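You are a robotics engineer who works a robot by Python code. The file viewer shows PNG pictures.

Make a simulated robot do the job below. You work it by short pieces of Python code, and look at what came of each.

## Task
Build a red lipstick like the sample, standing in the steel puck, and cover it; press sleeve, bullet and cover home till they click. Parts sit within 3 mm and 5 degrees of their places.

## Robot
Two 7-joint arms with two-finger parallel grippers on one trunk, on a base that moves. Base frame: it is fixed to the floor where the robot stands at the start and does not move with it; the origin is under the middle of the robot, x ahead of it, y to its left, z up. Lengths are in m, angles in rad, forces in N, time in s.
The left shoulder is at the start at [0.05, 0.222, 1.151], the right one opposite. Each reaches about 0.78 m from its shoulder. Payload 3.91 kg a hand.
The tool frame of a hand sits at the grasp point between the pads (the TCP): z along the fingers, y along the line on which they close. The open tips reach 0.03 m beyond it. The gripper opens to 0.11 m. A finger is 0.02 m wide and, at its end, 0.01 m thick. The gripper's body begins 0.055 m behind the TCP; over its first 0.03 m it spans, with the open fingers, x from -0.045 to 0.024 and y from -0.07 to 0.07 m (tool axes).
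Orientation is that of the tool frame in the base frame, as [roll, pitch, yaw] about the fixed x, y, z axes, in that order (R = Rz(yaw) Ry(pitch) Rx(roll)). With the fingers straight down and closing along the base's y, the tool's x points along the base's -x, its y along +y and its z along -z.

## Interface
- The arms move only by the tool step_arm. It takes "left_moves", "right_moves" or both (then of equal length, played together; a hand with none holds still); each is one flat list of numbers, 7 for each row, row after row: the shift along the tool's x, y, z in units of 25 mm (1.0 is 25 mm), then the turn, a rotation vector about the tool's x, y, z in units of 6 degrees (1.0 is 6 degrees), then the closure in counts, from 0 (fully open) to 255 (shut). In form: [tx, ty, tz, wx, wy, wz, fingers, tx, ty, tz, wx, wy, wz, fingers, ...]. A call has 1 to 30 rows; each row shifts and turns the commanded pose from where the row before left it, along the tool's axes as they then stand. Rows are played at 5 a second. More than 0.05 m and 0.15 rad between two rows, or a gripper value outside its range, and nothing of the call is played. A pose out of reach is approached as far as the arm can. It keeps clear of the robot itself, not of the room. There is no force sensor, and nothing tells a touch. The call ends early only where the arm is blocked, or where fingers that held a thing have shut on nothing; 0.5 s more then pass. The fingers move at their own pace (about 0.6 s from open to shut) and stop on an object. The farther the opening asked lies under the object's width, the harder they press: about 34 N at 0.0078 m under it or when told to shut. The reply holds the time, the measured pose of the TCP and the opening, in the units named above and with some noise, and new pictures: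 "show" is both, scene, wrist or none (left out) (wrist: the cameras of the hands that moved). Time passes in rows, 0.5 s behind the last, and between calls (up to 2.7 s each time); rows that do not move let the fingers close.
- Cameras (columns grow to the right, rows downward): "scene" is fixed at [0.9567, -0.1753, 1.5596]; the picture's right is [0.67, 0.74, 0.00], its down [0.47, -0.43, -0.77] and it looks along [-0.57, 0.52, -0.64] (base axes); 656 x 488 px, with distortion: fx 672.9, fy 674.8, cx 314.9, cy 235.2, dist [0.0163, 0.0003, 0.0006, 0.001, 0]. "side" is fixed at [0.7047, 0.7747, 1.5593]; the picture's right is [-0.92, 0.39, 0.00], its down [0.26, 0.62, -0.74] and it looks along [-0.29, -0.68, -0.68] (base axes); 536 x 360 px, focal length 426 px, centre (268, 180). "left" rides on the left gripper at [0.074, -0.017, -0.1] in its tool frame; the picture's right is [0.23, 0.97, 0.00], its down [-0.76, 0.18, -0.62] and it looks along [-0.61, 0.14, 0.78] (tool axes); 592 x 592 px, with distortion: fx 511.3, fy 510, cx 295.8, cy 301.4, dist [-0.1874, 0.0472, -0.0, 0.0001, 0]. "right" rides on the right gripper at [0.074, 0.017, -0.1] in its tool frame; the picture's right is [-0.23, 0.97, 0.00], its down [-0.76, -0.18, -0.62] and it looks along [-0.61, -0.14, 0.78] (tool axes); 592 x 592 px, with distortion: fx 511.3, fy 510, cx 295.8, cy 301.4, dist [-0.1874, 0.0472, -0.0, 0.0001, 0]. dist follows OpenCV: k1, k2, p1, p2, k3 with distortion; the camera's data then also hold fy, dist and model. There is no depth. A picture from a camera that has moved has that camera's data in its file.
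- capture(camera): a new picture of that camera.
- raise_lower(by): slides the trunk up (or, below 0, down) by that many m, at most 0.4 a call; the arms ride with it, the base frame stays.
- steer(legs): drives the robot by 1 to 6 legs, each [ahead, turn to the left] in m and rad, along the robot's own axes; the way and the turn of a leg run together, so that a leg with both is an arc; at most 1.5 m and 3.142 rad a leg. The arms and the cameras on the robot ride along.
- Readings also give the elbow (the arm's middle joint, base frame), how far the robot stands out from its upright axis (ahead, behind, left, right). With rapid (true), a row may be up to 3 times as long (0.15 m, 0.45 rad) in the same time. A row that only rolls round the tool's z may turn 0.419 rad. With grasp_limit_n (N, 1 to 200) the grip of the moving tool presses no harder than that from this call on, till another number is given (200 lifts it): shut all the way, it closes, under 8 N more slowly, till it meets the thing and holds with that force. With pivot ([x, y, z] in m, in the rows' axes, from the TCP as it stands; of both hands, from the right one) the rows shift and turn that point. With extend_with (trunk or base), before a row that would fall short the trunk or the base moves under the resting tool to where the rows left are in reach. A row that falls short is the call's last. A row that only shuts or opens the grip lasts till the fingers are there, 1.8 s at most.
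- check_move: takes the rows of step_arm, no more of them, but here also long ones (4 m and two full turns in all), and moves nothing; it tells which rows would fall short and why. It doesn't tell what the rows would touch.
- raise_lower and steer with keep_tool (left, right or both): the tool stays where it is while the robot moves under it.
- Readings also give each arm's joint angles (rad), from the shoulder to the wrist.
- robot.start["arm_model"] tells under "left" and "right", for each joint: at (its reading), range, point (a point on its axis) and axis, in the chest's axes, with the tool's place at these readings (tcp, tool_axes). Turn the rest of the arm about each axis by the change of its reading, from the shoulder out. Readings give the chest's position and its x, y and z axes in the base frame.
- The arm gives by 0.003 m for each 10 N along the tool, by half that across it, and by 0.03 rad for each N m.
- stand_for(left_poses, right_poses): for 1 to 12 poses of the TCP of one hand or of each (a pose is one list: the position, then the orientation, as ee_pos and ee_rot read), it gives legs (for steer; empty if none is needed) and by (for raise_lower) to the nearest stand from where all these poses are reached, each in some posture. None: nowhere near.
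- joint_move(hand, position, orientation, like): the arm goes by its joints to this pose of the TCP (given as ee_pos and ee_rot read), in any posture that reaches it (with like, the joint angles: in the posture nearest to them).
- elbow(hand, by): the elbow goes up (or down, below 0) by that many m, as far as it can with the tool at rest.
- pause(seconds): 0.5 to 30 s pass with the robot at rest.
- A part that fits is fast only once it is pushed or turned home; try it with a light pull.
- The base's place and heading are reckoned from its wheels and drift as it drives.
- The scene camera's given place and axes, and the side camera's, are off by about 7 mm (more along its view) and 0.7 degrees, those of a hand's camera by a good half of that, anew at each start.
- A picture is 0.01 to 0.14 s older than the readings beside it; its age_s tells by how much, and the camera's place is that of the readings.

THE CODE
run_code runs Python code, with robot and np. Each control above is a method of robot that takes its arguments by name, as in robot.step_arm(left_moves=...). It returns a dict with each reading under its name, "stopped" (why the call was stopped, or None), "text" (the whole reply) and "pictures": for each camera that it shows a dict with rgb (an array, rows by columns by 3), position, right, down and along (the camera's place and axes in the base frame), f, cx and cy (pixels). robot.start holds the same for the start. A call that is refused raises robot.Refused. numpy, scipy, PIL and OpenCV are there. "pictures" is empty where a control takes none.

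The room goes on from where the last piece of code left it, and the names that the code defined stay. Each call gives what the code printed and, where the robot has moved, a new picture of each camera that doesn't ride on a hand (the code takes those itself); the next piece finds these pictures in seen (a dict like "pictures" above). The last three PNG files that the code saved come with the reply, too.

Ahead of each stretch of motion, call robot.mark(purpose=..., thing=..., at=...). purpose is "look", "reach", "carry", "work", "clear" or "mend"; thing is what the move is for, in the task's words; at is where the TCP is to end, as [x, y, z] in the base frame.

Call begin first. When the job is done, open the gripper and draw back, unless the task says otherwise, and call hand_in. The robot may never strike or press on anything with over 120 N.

Request:
begin()

```text
The code runs in /workdir/runs/start0.
time: 0.0
left_ee_pos: [0.2926, 0.338, 1.1517]
left_ee_rot: [-3.141, 0.003, -3.141]
left_width: 0.1101
left_joint angles: [0.195, 2.138, 0.204, 2.089, 2.258, -1.62, 0.541]
left_elbow: [0.0391, 0.471, 1.3143]
right_ee_pos: [0.3418, 0.0261, 1.1928]
right_ee_rot: [-3.141, 0.0, -3.141]
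right_width: 0.1099
right_joint angles: [2.089, 0.154, -1.382, 1.545, -1.047, 1.822, -1.632]
right_elbow: [0.308, -0.2483, 1.2971]
trunk travel left (down, up): [-0.393, 0.09]
robot x, y, heading: [0.0003, 0.001, 0.0]
stands out: [0.387, 0.293, 0.546, 0.306]
chest position: [0.0002, 0.0003, 1.1513]
chest axes: [[1.0, 0.0, 0.0], [0.0, 1.0, 0.0], [0.0, 0.0, 1.0]]
at 0 s; pictures: scene, side
```

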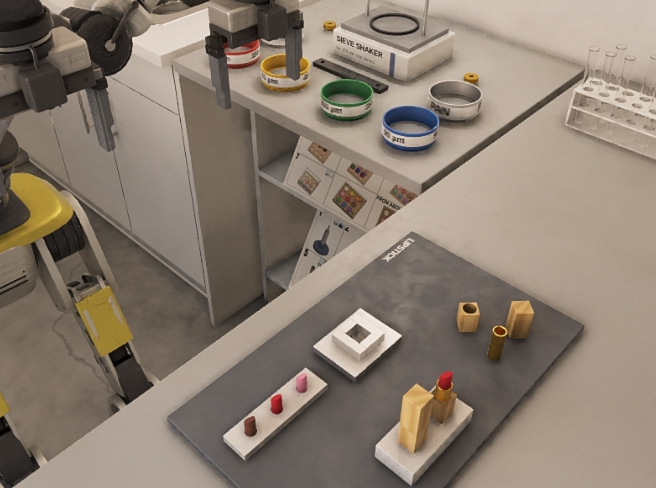

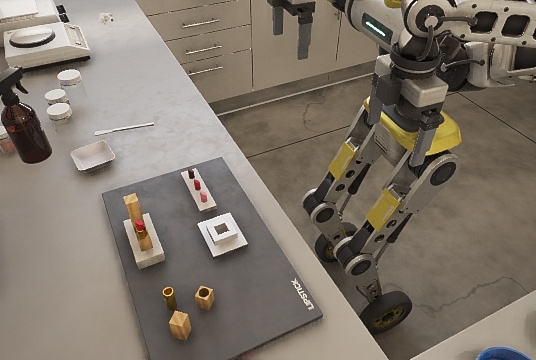

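```python
import numpy as np, cv2
from PIL import Image
print(robot.start.keys())
print(robot.start['text'])
print(robot.start['arm_model'])
P={}
for c in ['scene','side','left','right']:
    r=robot.capture(camera=c)
    p=r['pictures'][c]; P[c]=p
    print(c,{k:v for k,v in p.items() if k!='rgb'})
def crop(p,x0,y0,x1,y1,s,name):
    im=Image.fromarray(p['rgb'] if isinstance(p,dict) else p).crop((x0,y0,x1,y1)).resize((int((x1-x0)*s),int((y1-y0)*s)),Image.BICUBIC)
    im.save(name)
crop(P['scene'],200,270,560,488,4,'a.png')
crop(P['side'],100,150,280,350,6,'b.png')
Image.fromarray(np.hstack([P['left']['rgb'],P['right']['rgb']])).save('c.png')
```

```text
dict_keys(['stopped', 'text', 'time', 'left_ee_pos', 'left_ee_rot', 'left_width', 'left_joint angles', 'left_elbow', 'right_ee_pos', 'right_ee_rot', 'right_width', 'right_joint angles', 'right_elbow', 'trunk travel left (down, up)', 'robot x, y, heading', 'stands out', 'chest position', 'chest axes', 'pictures', 'arm_model'])
time: 0.0
left_ee_pos: [0.2926, 0.338, 1.1517]
left_ee_rot: [-3.141, 0.003, -3.141]
left_width: 0.1101
left_joint angles: [0.195, 2.138, 0.204, 2.089, 2.258, -1.62, 0.541]
left_elbow: [0.0391, 0.471, 1.3143]
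right_ee_pos: [0.3418, 0.0261, 1.1928]
right_ee_rot: [-3.141, 0.0, -3.141]
right_width: 0.1099
right_joint angles: [2.089, 0.154, -1.382, 1.545, -1.047, 1.822, -1.632]
right_elbow: [0.308, -0.2483, 1.2971]
trunk travel left (down, up): [-0.393, 0.09]
robot x, y, heading: [0.0003, 0.001, 0.0]
stands out: [0.387, 0.293, 0.546, 0.306]
chest position: [0.0002, 0.0003, 1.1513]
chest axes: [[1.0, 0.0, 0.0], [0.0, 1.0, 0.0], [0.0, 0.0, 1.0]]
{'left': {'at': [0.19565, 2.13716, 0.20351, 2.08933, 2.25811, -1.61914, 0.5407], 'range': [[-1.15192, 2.96706], [-0.40143, 2.56563], [-2.56563, 2.56563], [0.03491, 2.51327], [-2.86234, 2.86234], [-2.00713, 2.00713], [-3.00197, 3.00197]], 'point': [[0.05, 0.1578, 0.0], [0.05, 0.2222, 0.0], [0.0407, 0.2976, 0.047], [0.0375, 0.4712, 0.1638], [0.1239, 0.4376, 0.1811], [0.2918, 0.3372, 0.1909], [0.2919, 0.3372, 0.1359]], 'axis': [[0.0, -1.0, 0.0], [0.9809, 0.0, 0.1945], [0.1044, -0.8438, -0.5264], [0.359, 0.5255, -0.7713], [-0.8573, 0.5124, -0.0499], [-0.513, -0.8584, -0.0011], [-0.0018, -0.0002, 1.0]], 'slides': [False, False, False, False, False, False, False], 'tcp': [0.2921, 0.3372, 0.0009], 'tool_axes': [[-1.0, -0.0021, -0.0018], [-0.0021, 1.0, 0.0002], [0.0018, 0.0002, -1.0]]}, 'right': {'at': [2.08968, 0.15324, -1.38282, 1.54514, -1.04755, 1.82177, -1.63153], 'range': [[-1.15192, 2.96706], [-0.40143, 2.56563], [-2.56563, 2.56563], [0.03491, 2.51327], [-2.86234, 2.86234], [-2.00713, 2.00713], [-3.00197, 3.00197]], 'point': [[0.05, -0.1578, 0.0], [0.05, -0.2222, 0.0], [0.1266, -0.2359, 0.0438], [0.3061, -0.2482, 0.1506], [0.3288, -0.1627, 0.1832], [0.3404, 0.0266, 0.232], [0.3404, 0.0267, 0.177]], 'axis': [[0.0, -1.0, 0.0], [0.4959, 0.0, -0.8684], [0.8582, -0.1526, 0.4901], [-0.5119, -0.1848, 0.8389], [0.0594, 0.9666, 0.2491], [-0.9981, 0.0613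, 0.0001], [0.0, 0.0007, -1.0]], 'slides': [False, False, False, False, False, False, False], 'tcp': [0.3404, 0.0268, 0.042], 'tool_axes': [[-1.0, 0.0006, 0.0], [0.0006, 1.0, 0.0007], [0.0, 0.0007, -1.0]]}}
scene {'position': array([ 0.9567, -0.1753,  1.5596]), 'right': array([0.673 , 0.7397, 0.    ]), 'down': array([ 0.472 , -0.4295, -0.7699]), 'along': array([-0.5695,  0.5181, -0.6382]), 'f': 672.9, 'cx': 314.9, 'cy': 235.2, 'fy': 674.8, 'dist': array([0.0163, 0.0003, 0.0006, 0.001 , 0.    ]), 'model': 'radial', 'age_s': 0.036}
side {'position': array([0.7047, 0.7747, 1.5593]), 'right': array([-0.9217,  0.388 ,  0.    ]), 'down': array([ 0.2628,  0.6243, -0.7357]), 'along': array([-0.2854, -0.6781, -0.6773]), 'f': 425.9, 'cx': 268.0, 'cy': 180.0, 'age_s': 0.042}
left {'position': array([0.2175, 0.3193, 1.2508]), 'right': array([-2.289e-01,  9.735e-01,  3.000e-04]), 'down': array([0.7593, 0.1784, 0.6258]), 'along': array([ 0.6091,  0.1435, -0.7799]), 'f': 511.3, 'cx': 295.8, 'cy': 301.4, 'fy': 510.0, 'dist': array([-1.874e-01,  4.720e-02, -0.000e+00,  1.000e-04,  0.000e+00]), 'model': 'radial', 'age_s': 0.054}
right {'position': array([0.2662, 0.0436, 1.294 ]), 'right': array([0.2277, 0.9737, 0.002 ]), 'down': array([ 0.7616, -0.1794,  0.6228]), 'along': array([ 0.6068, -0.1403, -0.7824]), 'f': 511.3, 'cx': 295.8, 'cy': 301.4, 'fy': 510.0, 'dist': array([-1.874e-01,  4.720e-02, -0.000e+00,  1.000e-04,  0.000e+00]), 'model': 'radial', 'age_s': 0.036}
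at 0 s; pictures: a.png, b.png, c.png
```

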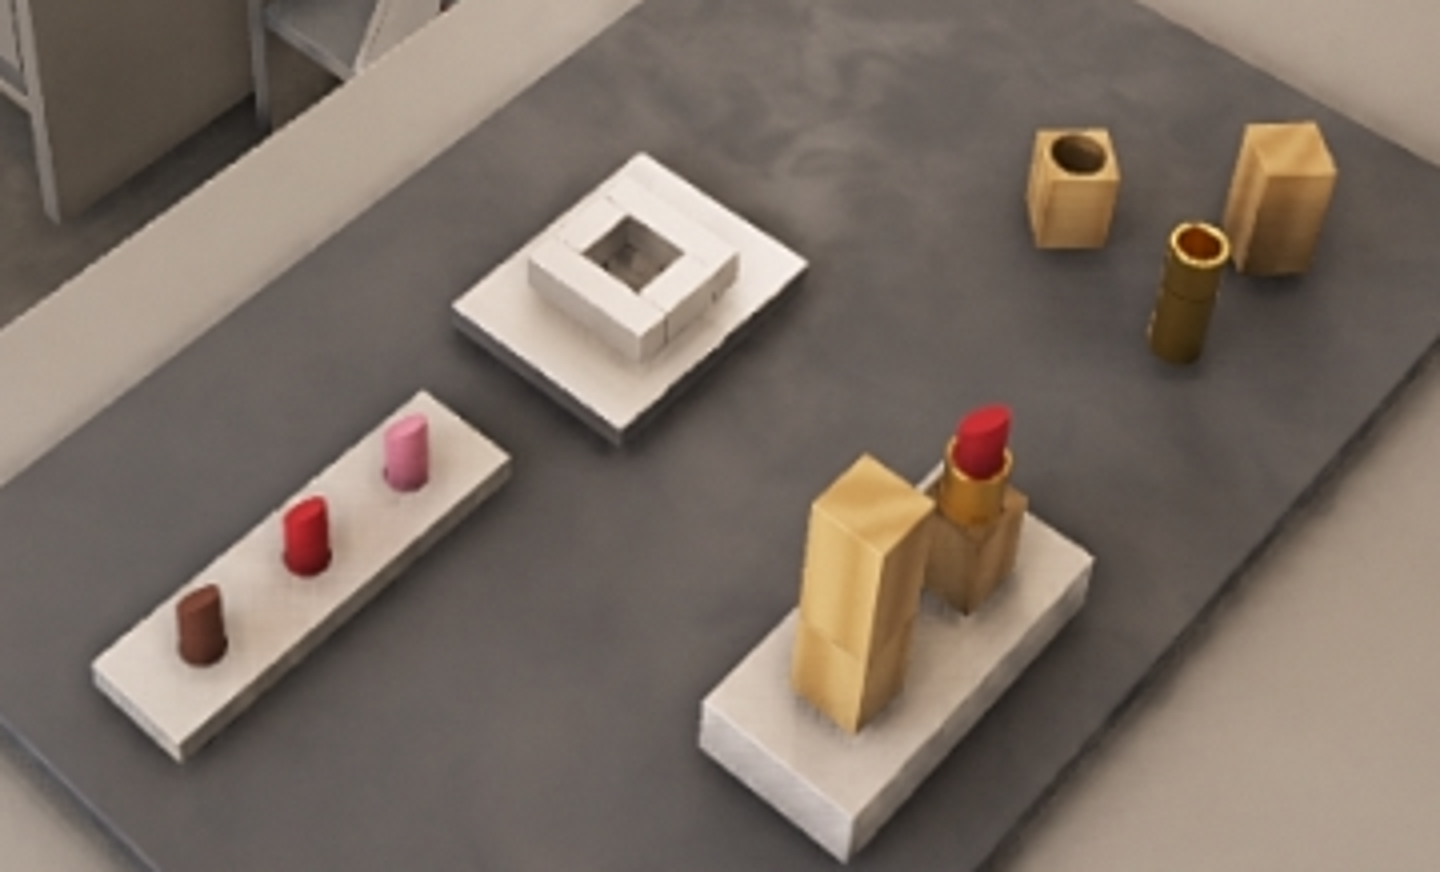

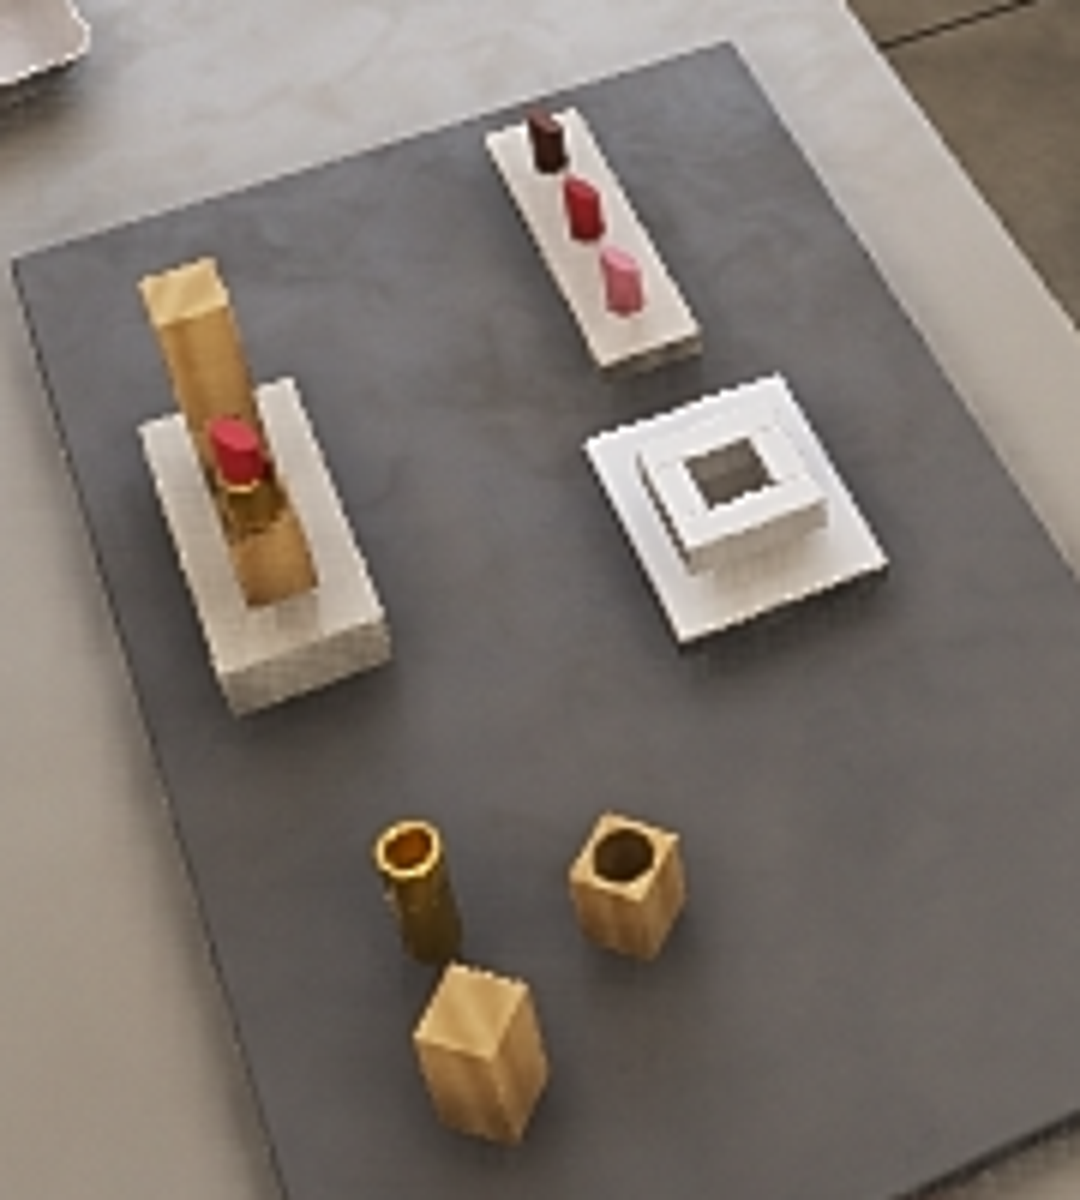

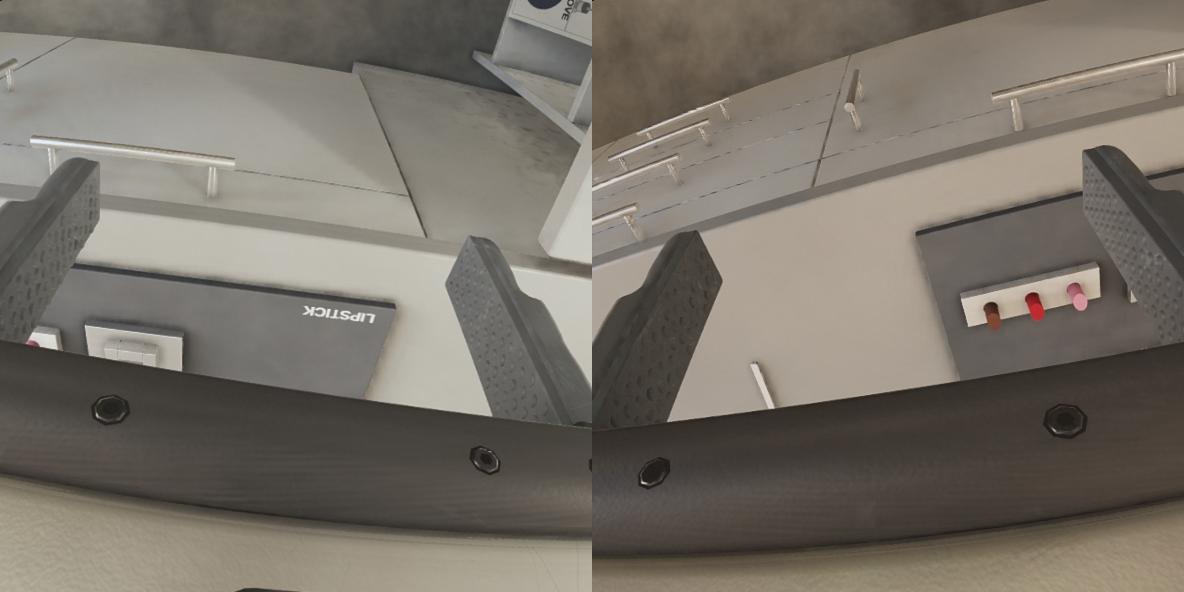

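```python
from scipy.spatial.transform import Rotation as Rot
from scipy.optimize import least_squares
def K(p): return np.array([[p['f'],0,p['cx']],[0,p.get('fy',p['f']),p['cy']],[0,0,1.]])
def D(p): return np.array(p.get('dist',np.zeros(5)),float)
def Rc(p):
    R=np.array([p['right'],p['down'],p['along']],float)
    u,s,vt=np.linalg.svd(R); return u@vt
def proj(p,X):
    X=np.atleast_2d(np.array(X,float)); Xc=(X-p['position'])@Rc(p).T
    uv,_=cv2.projectPoints(Xc.reshape(-1,1,3),np.zeros(3),np.zeros(3),K(p),D(p)); return uv.reshape(-1,2)
def ray(p,uv):
    n=cv2.undistortPointsIter(np.array(uv,float).reshape(1,1,2),K(p),D(p),None,None,(cv2.TERM_CRITERIA_COUNT|cv2.TERM_CRITERIA_EPS,100,1e-10)).ravel()
    d=Rc(p).T@np.array([n[0],n[1],1]); return d/np.linalg.norm(d)
def onz(p,uv,z):
    d=ray(p,uv); return p['position']+d*(z-p['position'][2])/d[2]
def tri(obs):
    A=np.zeros((3,3));b=np.zeros(3)
    for p,uv in obs:
        d=ray(p,uv);M=np.eye(3)-np.outer(d,d);A+=M;b+=M@p['position']
    X=np.linalg.solve(A,b)
    return X,[np.round(proj(p,X)[0]-uv,1) for p,uv in obs]
def avg(c,n=8):
    ps=[robot.capture(camera=c)['pictures'][c] for i in range(n)]
    p=dict(ps[-1]); p['rgb']=np.mean([q['rgb'].astype(float) for q in ps],0).round().astype(np.uint8)
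    for k in ['position','right','down','along']: p[k]=np.mean([q[k] for q in ps],0)
    return p
S0=avg('scene');D0=avg('side');L0=avg('left');R0=avg('right')
sa=lambda x,y:np.array([200+x/4-.5,270+y/4-.5])
sb=lambda x,y:np.array([100+x/6-.5,150+y/6-.5])
np.set_printoptions(precision=4,suppress=True,linewidth=150)
pairs={'base top':((1078,154),(624,855)),'sleeve top':((1199,243),(408,848)),'cover top':((1288,148),(472,1010)),
'puck hole':((632,253),(728,472)),'plate -x-y':((452,305),(779,373)),'plate -x+y':((641,153),(888,562)),'plate +x+y':((808,263),(681,642)),'plate +x-y':((620,431),(585,441)),
'red bot':((307,560),(586,228)),'sample cover':((873,504),(183,291)),'stand +x-y':((851,822),(140,428)),'stand +x+y':((1093,559),(222,673)),'stand-x-y':((702,706),(292,379))}
for k,(a,b) in pairs.items(): print(k,*tri([(S0,sa(*a)),(D0,sb(*b))]))
print(robot.capture(camera='scene')['text'])
crop(S0,440,285,550,375,10,'a.png');crop(S0,305,300,415,390,10,'b.png');crop(S0,370,360,480,488,9,'c.png')
```

```text
base top [0.6485 0.3703 0.9458] [array([1.5, 1. ]), array([ 1.1, -0.9])]
sleeve top [0.7027 0.355  0.9601] [array([1.9, 1.1]), array([ 1.3, -0.9])]
cover top [0.698  0.4082 0.9597] [array([2.2, 1.2]), array([ 1.6, -1.2])]
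puck hole [0.5776 0.2421 0.9375] [array([1. , 0.8]), array([ 0.6, -0.5])]
plate -x-y [0.5458 0.1951 0.9236] [array([0.4, 0.4]), array([ 0.2, -0.2])]
plate -x+y [0.5397 0.285  0.9229] [array([0.9, 0.7]), array([ 0.5, -0.5])]
plate +x+y [0.6092 0.2897 0.9232] [array([1.2, 0.9]), array([ 0.8, -0.7])]
plate +x-y [0.615  0.1994 0.9236] [array([0.5, 0.4]), array([ 0.3, -0.2])]
red bot [0.5874 0.1017 0.9243] [array([-0., -0.]), array([-0.,  0.])]
sample cover [0.7222 0.1762 1.0145] [array([1.1, 0.7]), array([ 0.6, -0.4])]
stand +x-y [0.7487 0.1485 0.9358] [array([0.9, 0.6]), array([ 0.5, -0.3])]
stand +x+y [0.7412 0.2578 0.9361] [array([1.1, 0.6]), array([ 0.6, -0.4])]
stand-x-y [0.6992 0.1451 0.9347] [array([0.4, 0.3]), array([ 0.2, -0.1])]
taken
at 0 s; pictures: a.png, b.png, c.png
```

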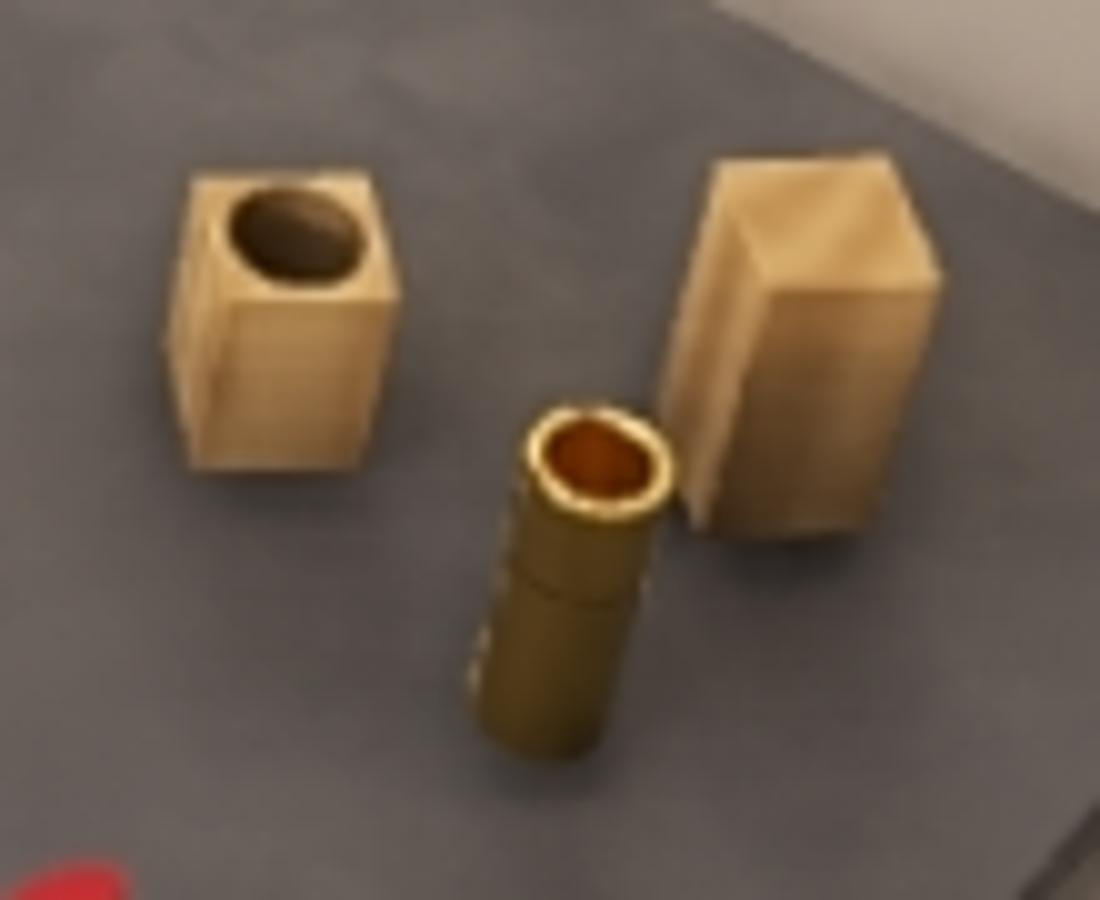

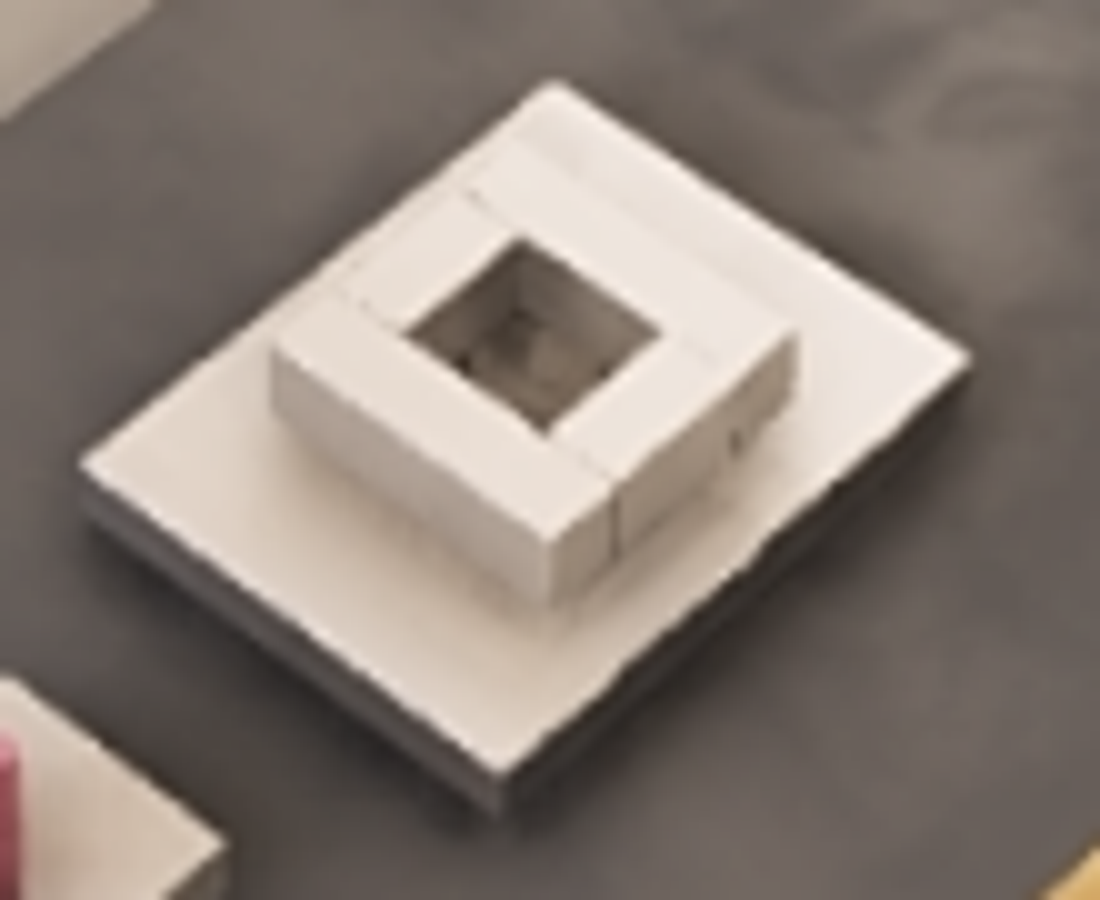

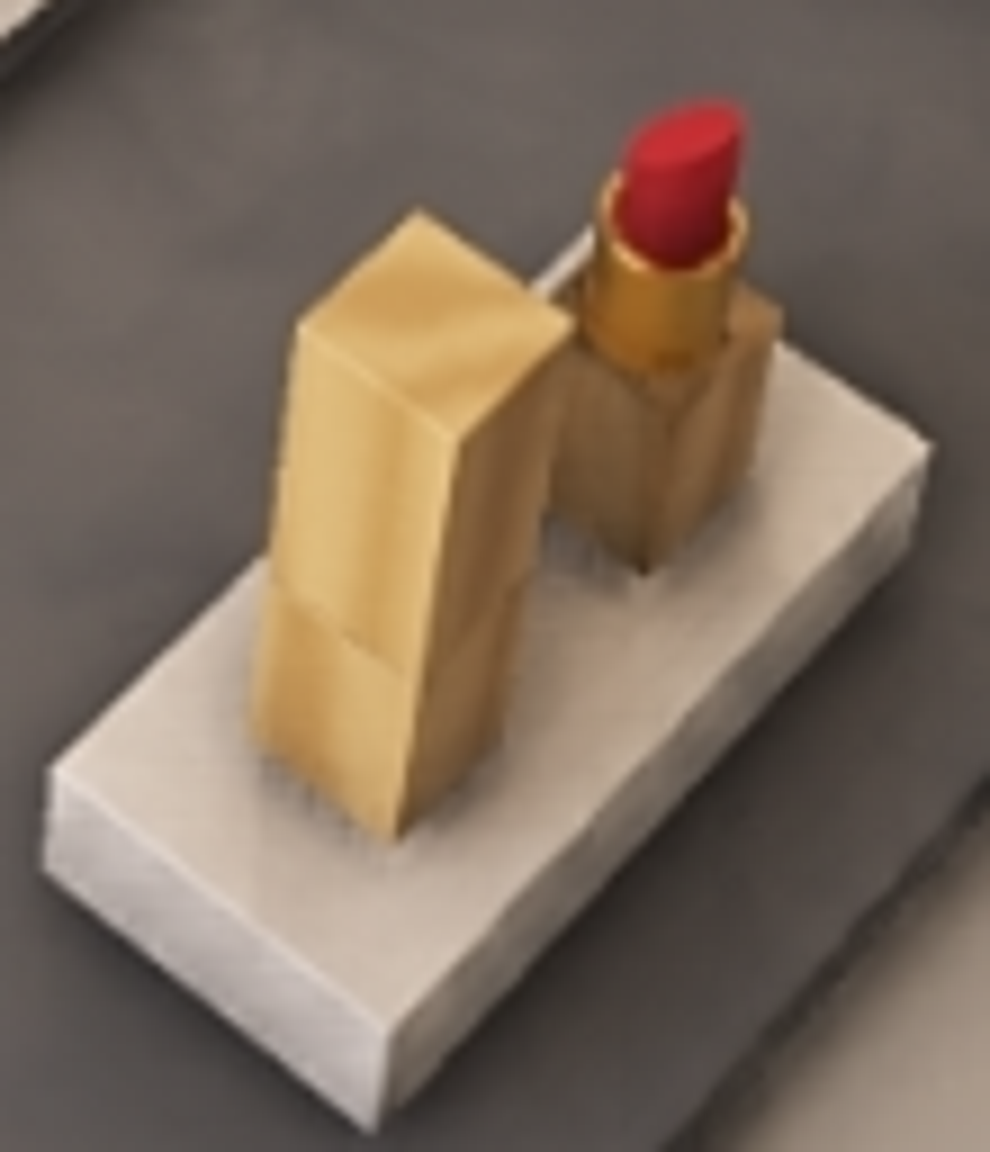

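```python
def cp(x0,y0,s): return lambda x,y: np.array([x0+x/s-.5,y0+y/s-.5])
a=cp(440,285,10);b=cp(305,300,10);c=cp(370,360,9)
def quad(p,f,pts,z,name):
    Q=np.array([onz(p,f(*q),z) for q in pts]); e=np.roll(Q,-1,0)-Q
    print(name,Q.mean(0),np.linalg.norm(e,axis=1),np.degrees(np.arctan2(e[:,1],e[:,0]))%90)
quad(S0,a,[(191,175),(368,170),(402,297),(222,301)],.9458,'base')
quad(S0,a,[(714,158),(888,152),(943,281),(768,289)],.9597,'cover')
quad(S0,b,[(523,235),(665,333),(544,437),(400,335)],.9375,'hole')
quad(S0,b,[(553,76),(974,356),(500,777),(78,464)],.9233,'plate')
quad(S0,c,[(418,208),(575,323),(457,440),(298,325)],1.0145,'sample')
print('table edge',[onz(S0,uv,.91) for uv in [(18,487),(200,352),(420,192)]])
print([onz(D0,uv,.91) for uv in [(137,0),(240,150),(378,358)]])
crop(S0,230,362,330,446,11,'a.png');crop(D0,115,160,225,260,10,'b.png');crop(R0,360,250,520,345,8,'c.png')
```

```text
base [0.6462 0.3703 0.9458] [0.0227 0.0222 0.0226 0.022 ] [50.0443 48.0454 49.5464 48.3311]
cover [0.6957 0.4088 0.9597] [0.0219 0.0221 0.0217 0.0225] [50.5637 51.0548 51.3855 51.6398]
hole [0.5763 0.2422 0.9375] [0.0233 0.023  0.0236 0.0231] [3.4362 4.5087 3.5174 3.9045]
plate [0.576  0.2426 0.9233] [0.07   0.0908 0.0694 0.0909] [3.6981 4.2028 3.7801 4.5968]
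sample [0.721  0.1764 1.0145] [0.0218 0.0212 0.0216 0.0218] [2.4223 3.6967 3.8498 4.317 ]
table edge [array([ 0.4715, -0.1516,  0.91  ]), array([0.4491, 0.0922, 0.91  ]), array([0.4111, 0.5538, 0.91  ])]
[array([ 0.5045, -1.106 ,  0.91  ]), array([ 0.4521, -0.0013,  0.91  ]), array([0.432 , 0.5657, 0.91  ])]
at 0 s; pictures: a.png, b.png, c.png
```

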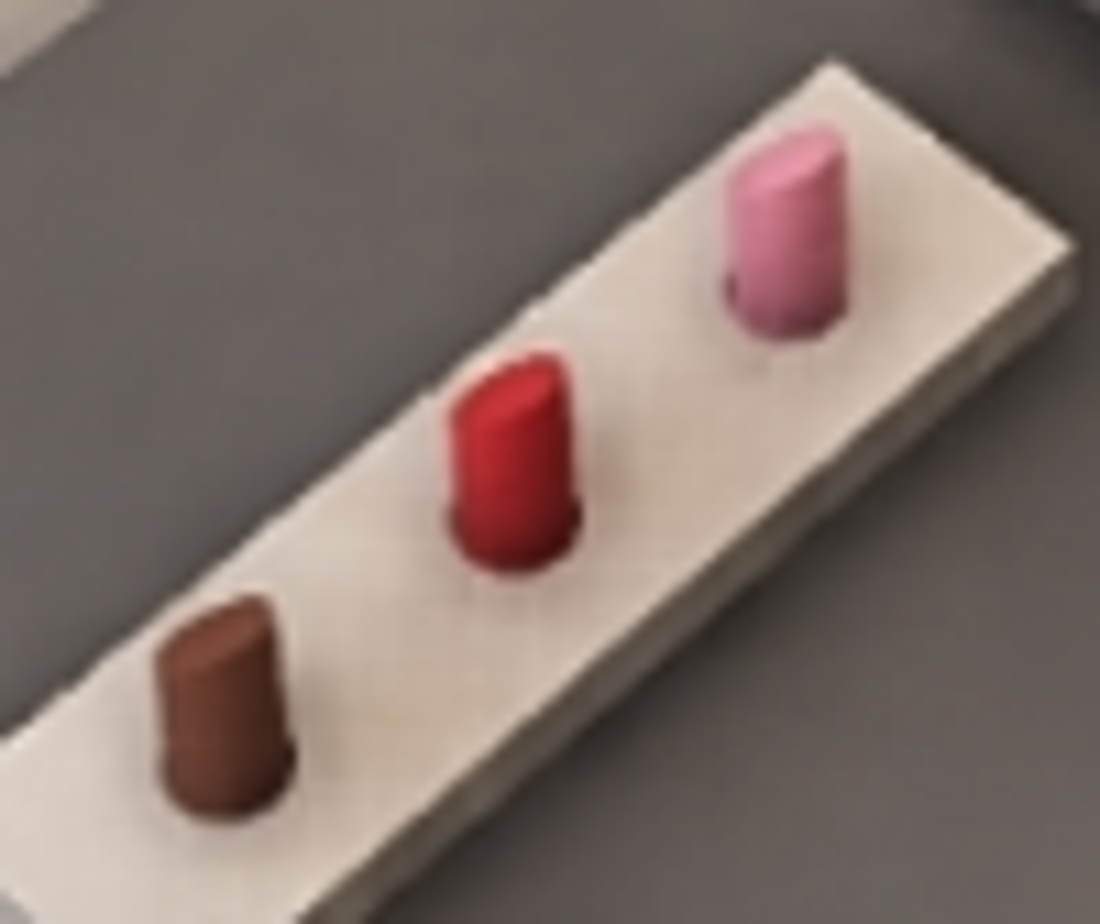

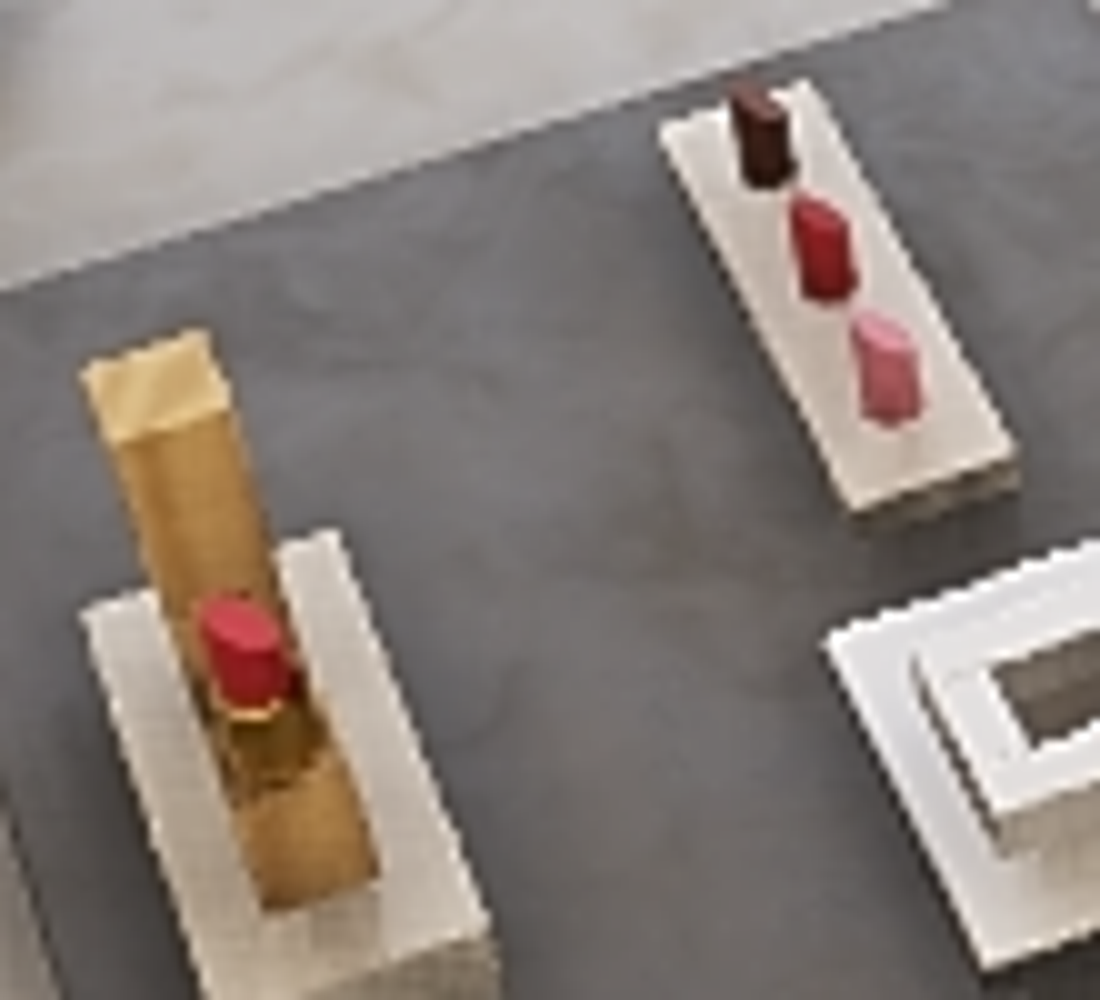

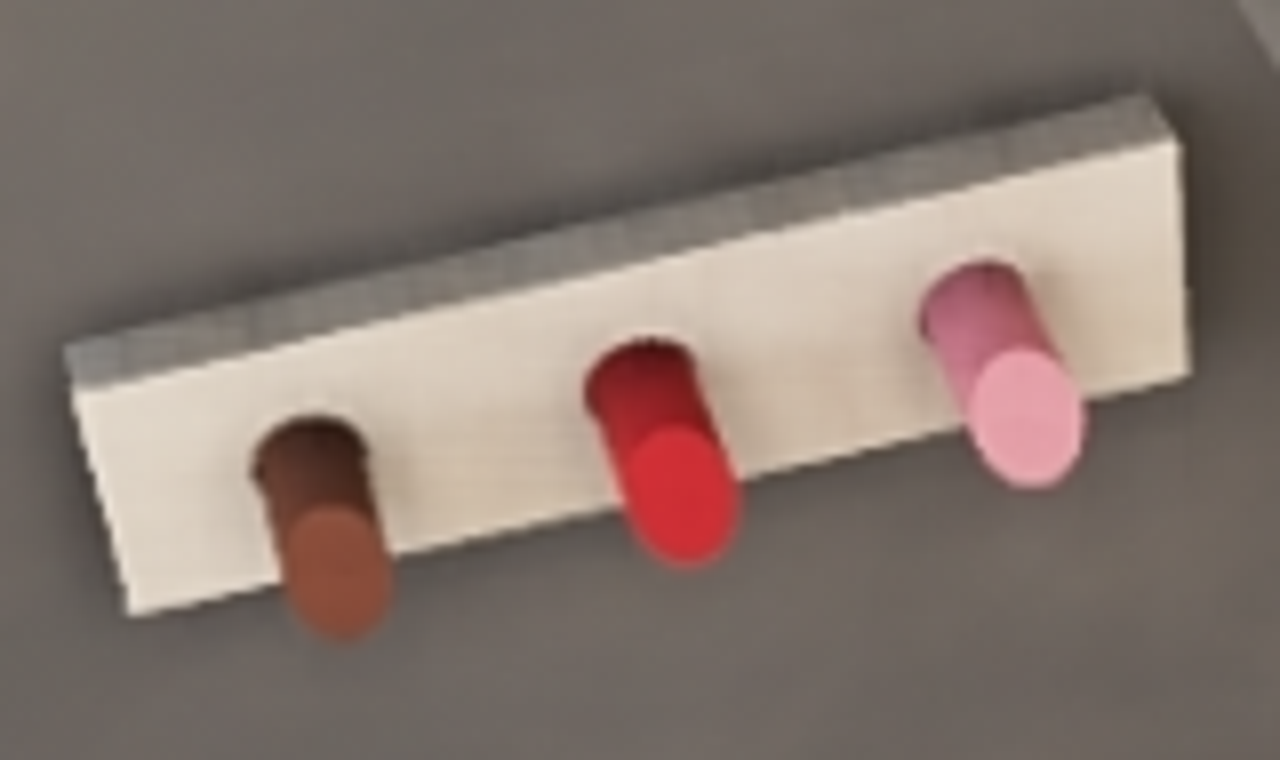

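```python
def ony(p,uv,y):
    d=ray(p,uv); return p['position']+d*(y-p['position'][1])/d[1]
print('knee',[ony(D0,(336,248),y) for y in (0.05,0.1,0.15)],[ony(D0,(303,198),y) for y in (-0.1,-0.15,-.2)])
print(tri([(S0,(104,322)),(D0,(384,208))]))
def Rdown(h): return Rot.from_euler('z',h,degrees=True).as_matrix()@np.diag([-1.,1,-1])
def pose(p,h): return list(p)+list(Rot.from_matrix(Rdown(h)).as_euler('xyz'))
LP=[pose([.647,.37,.96],49),pose([.647,.37,1.03],49),pose([.702,.355,.975],4),pose([.697,.408,.97],51),pose([.697,.408,1.06],51),pose([.577,.242,.96],4),pose([.577,.242,1.08],4),pose([.587,.102,.96],4)]
print(robot.stand_for(left_poses=LP)['text'])
print(robot.stand_for(left_poses=LP[:-1],right_poses=[pose([.587,.102,.96],4),pose([.577,.242,1.0],4),pose([.577,.242,1.06],4)])['text'])
crop(D0,250,0,536,360,3,'a.png');crop(S0,0,0,330,200,4,'b.png');crop(L0,0,100,592,440,2.4,'c.png')
```

```text
knee [array([0.1566, 0.05  , 0.4441]), array([0.1944, 0.1   , 0.521 ]), array([0.2322, 0.15  , 0.5979])] [array([ 0.2107, -0.1   ,  0.5596]), array([ 0.1825, -0.15  ,  0.5024]), array([ 0.1542, -0.2   ,  0.4453])]
(array([0.0592, 0.111 , 0.648 ]), [array([-1.9, -2.2]), array([-1.2,  1.4])])
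legs: [[0.0, 0.464], [0.1677, 0.0], [0.0, -0.726]]
by: 0.0
legs: [[0.0, 0.983], [0.2704, 0.0], [0.0, -1.244]]
by: 0.0
at 0 s; pictures: scene, side, a.png, b.png, c.png
```

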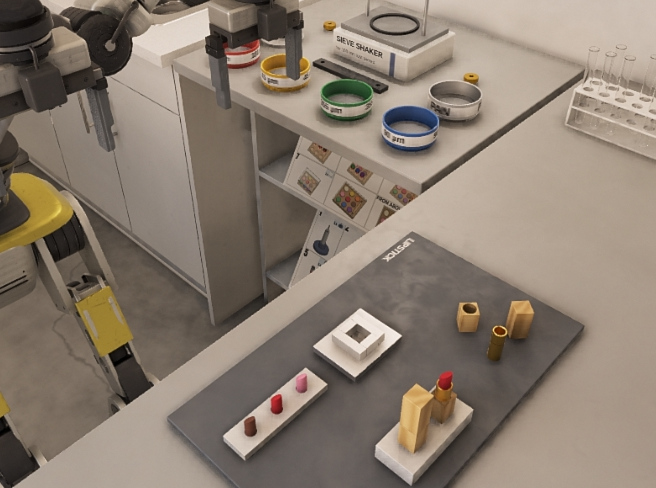

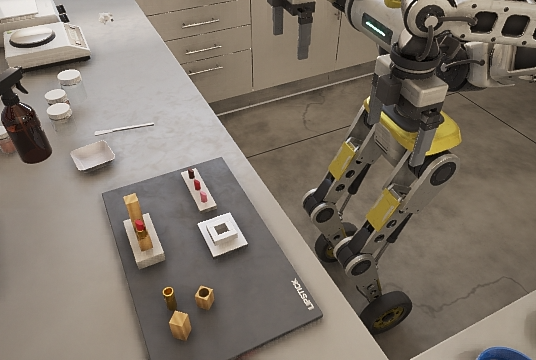

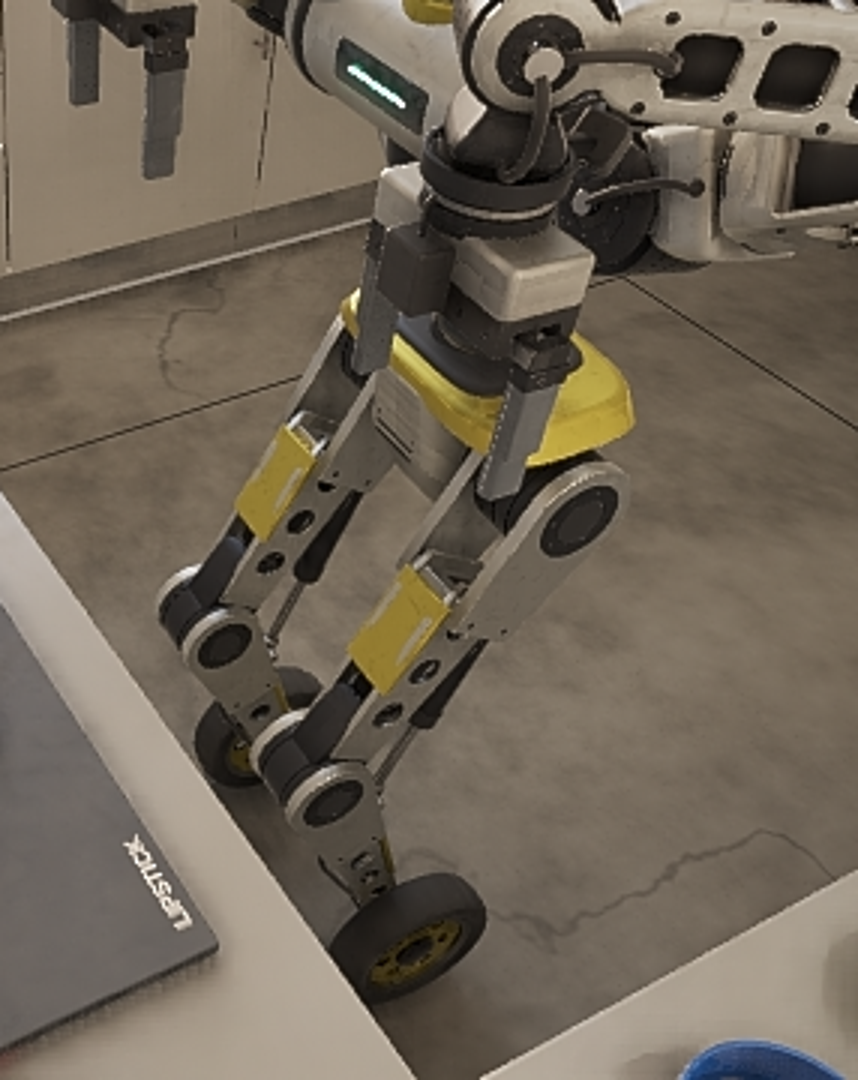

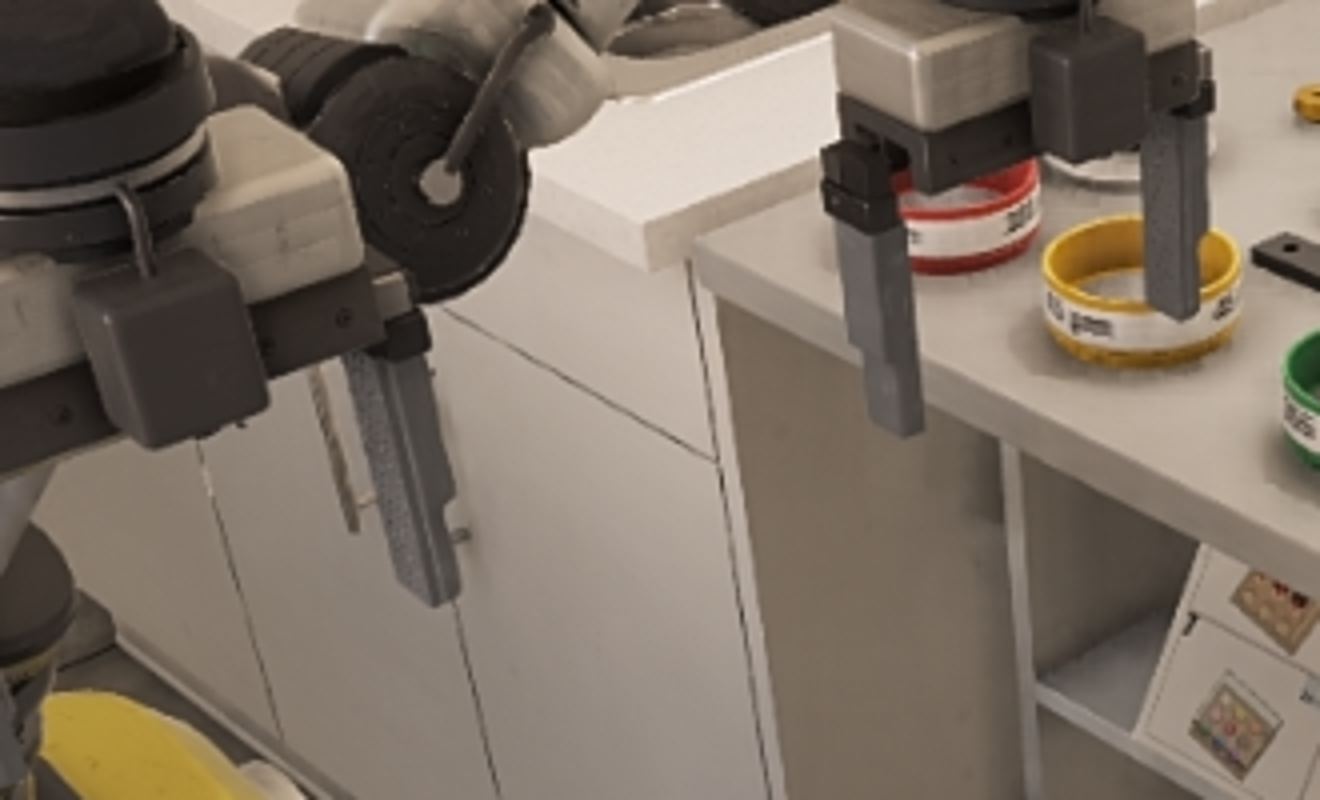

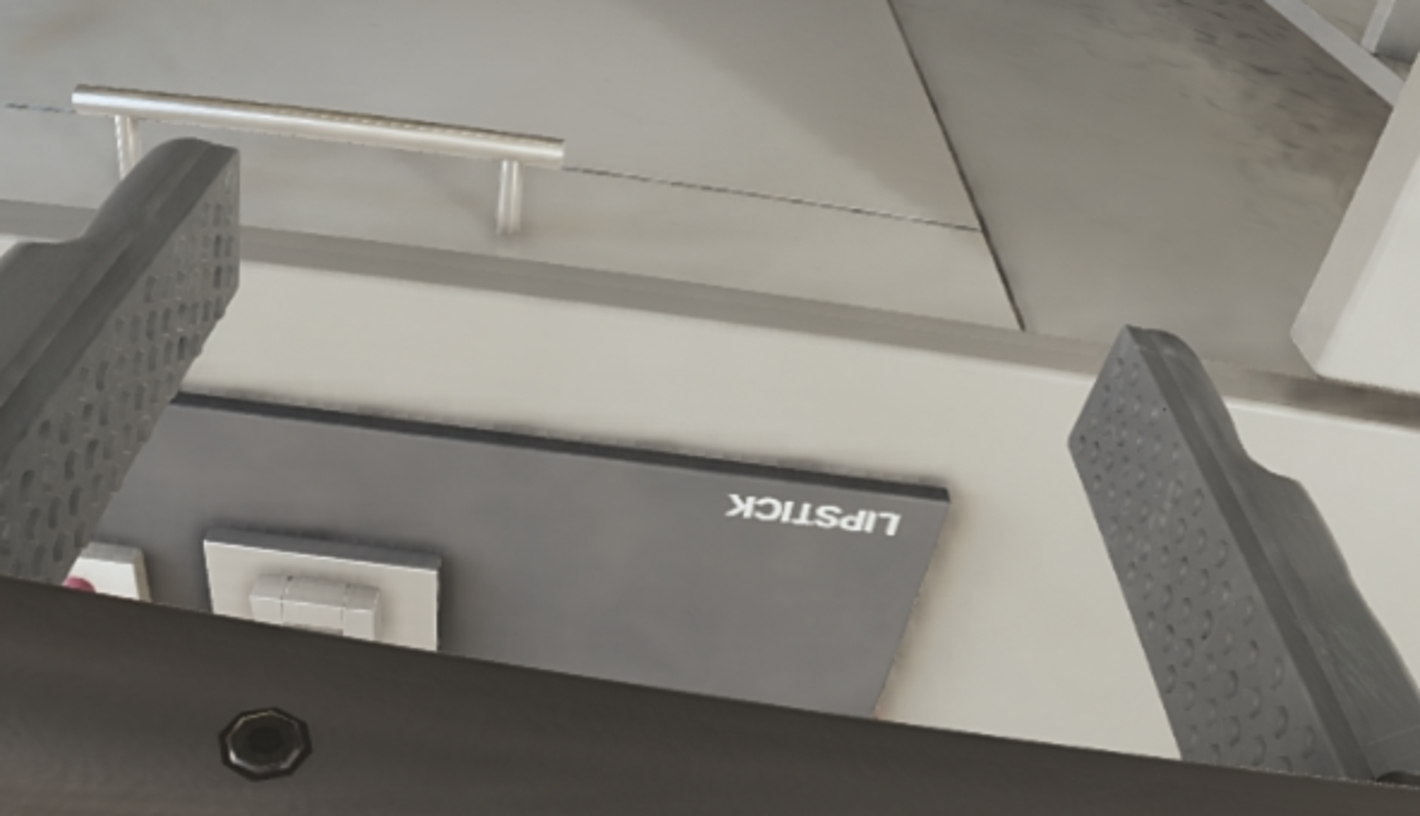

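```python
def onx(p,uv,x):
    d=ray(p,uv); return p['position']+d*(x-p['position'][0])/d[0]
hip=onx(D0,(443,171),0);print('hip',hip,'wheel',onx(D0,(389,317),0))
print('knee c',ony(D0,(361,267),hip[1]),'front',ony(D0,(346,272),hip[1]))
for d,t in [(0.125,-.25),(0.13,-.22),(0.14,-.2)]:
    r=d/t; xy=np.array([r*np.sin(t),r*(1-np.cos(t))]); R2=np.array([[np.cos(t),-np.sin(t)],[np.sin(t),np.cos(t)]])
    sh=xy+R2@[.05,.222]
    print(d,t,'sh',sh,'dist',[round(np.linalg.norm(sh-q),3) for q in ([.697,.408],[.577,.242],[.587,.102])],'rh',xy+R2@[.342,.026],'knee',xy+R2@[.22,.17])
```

```text
hip [0.     0.215  0.8629] wheel [0.     0.2157 0.1674]
knee c [0.1845 0.215  0.565 ] front [0.2336 0.215  0.5681]
0.125 -0.25 sh [0.2271 0.1872] dist [np.float64(0.519), np.float64(0.354), np.float64(0.37)] rh [ 0.4615 -0.075 ] knee [0.3789 0.0947]
0.13 -0.22 sh [0.2262 0.1915] dist [np.float64(0.518), np.float64(0.354), np.float64(0.372)] rh [ 0.4684 -0.0635] knee [0.3808 0.1036]
0.14 -0.2 sh [0.2322 0.1937] dist [np.float64(0.512), np.float64(0.348), np.float64(0.366)] rh [ 0.4794 -0.0564] knee [0.3885 0.109 ]
at 0 s; pictures: none, as the robot has not moved
```

```python
robot.mark(purpose='reach',thing='lipstick base',at=[0.488,0.252,1.152])
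r=robot.steer(legs=[[0.13,-0.22]])
print(r['text'])
L1=avg('left');R1=avg('right');S1=avg('scene');D1=avg('side');r1=r
Image.fromarray(np.hstack([L1['rgb'],R1['rgb']])).save('c.png')
ps=[robot.capture(camera='left') for i in range(6)]
print(ps[0].keys())
for q in ps: print(q['pictures']['left']['position'],q['pictures']['left']['along'])
```

```text
time: 1.6
left_ee_pos: [0.4883, 0.2498, 1.1524]
left_ee_rot: [-3.141, 0.004, 2.92]
left_width: 0.1101
left_joint angles: [0.195, 2.138, 0.204, 2.089, 2.258, -1.62, 0.541]
left_elbow: [0.2681, 0.4333, 1.3132]
right_ee_pos: [0.4661, -0.0633, 1.192]
right_ee_rot: [-3.14, 0.0, 2.917]
right_width: 0.1099
right_joint angles: [2.089, 0.154, -1.382, 1.545, -1.049, 1.822, -1.632]
right_elbow: [0.3697, -0.325, 1.3026]
trunk travel left (down, up): [-0.393, 0.09]
robot x, y, heading: [0.1282, -0.0122, -0.225]
stands out: [0.387, 0.293, 0.545, 0.306]
chest position: [0.1287, -0.0137, 1.1511]
chest axes: [[0.9749, -0.2226, -0.0003], [0.2226, 0.9749, 0.0001], [0.0003, -0.0002, 1.0]]
dict_keys(['stopped', 'text', 'taken', 'pictures'])
[0.4119 0.2492 1.2514] [ 0.6249  0.005  -0.7807]
[0.4119 0.2492 1.2514] [ 0.6249  0.005  -0.7807]
[0.4119 0.2492 1.2514] [ 0.6249  0.005  -0.7807]
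[0.4119 0.2492 1.2514] [ 0.6249  0.005  -0.7807]
[0.4119 0.2492 1.2514] [ 0.6249  0.005  -0.7807]
[0.4119 0.2492 1.2514] [ 0.6249  0.005  -0.7807]
at 2 s; pictures: scene, side, c.png
```

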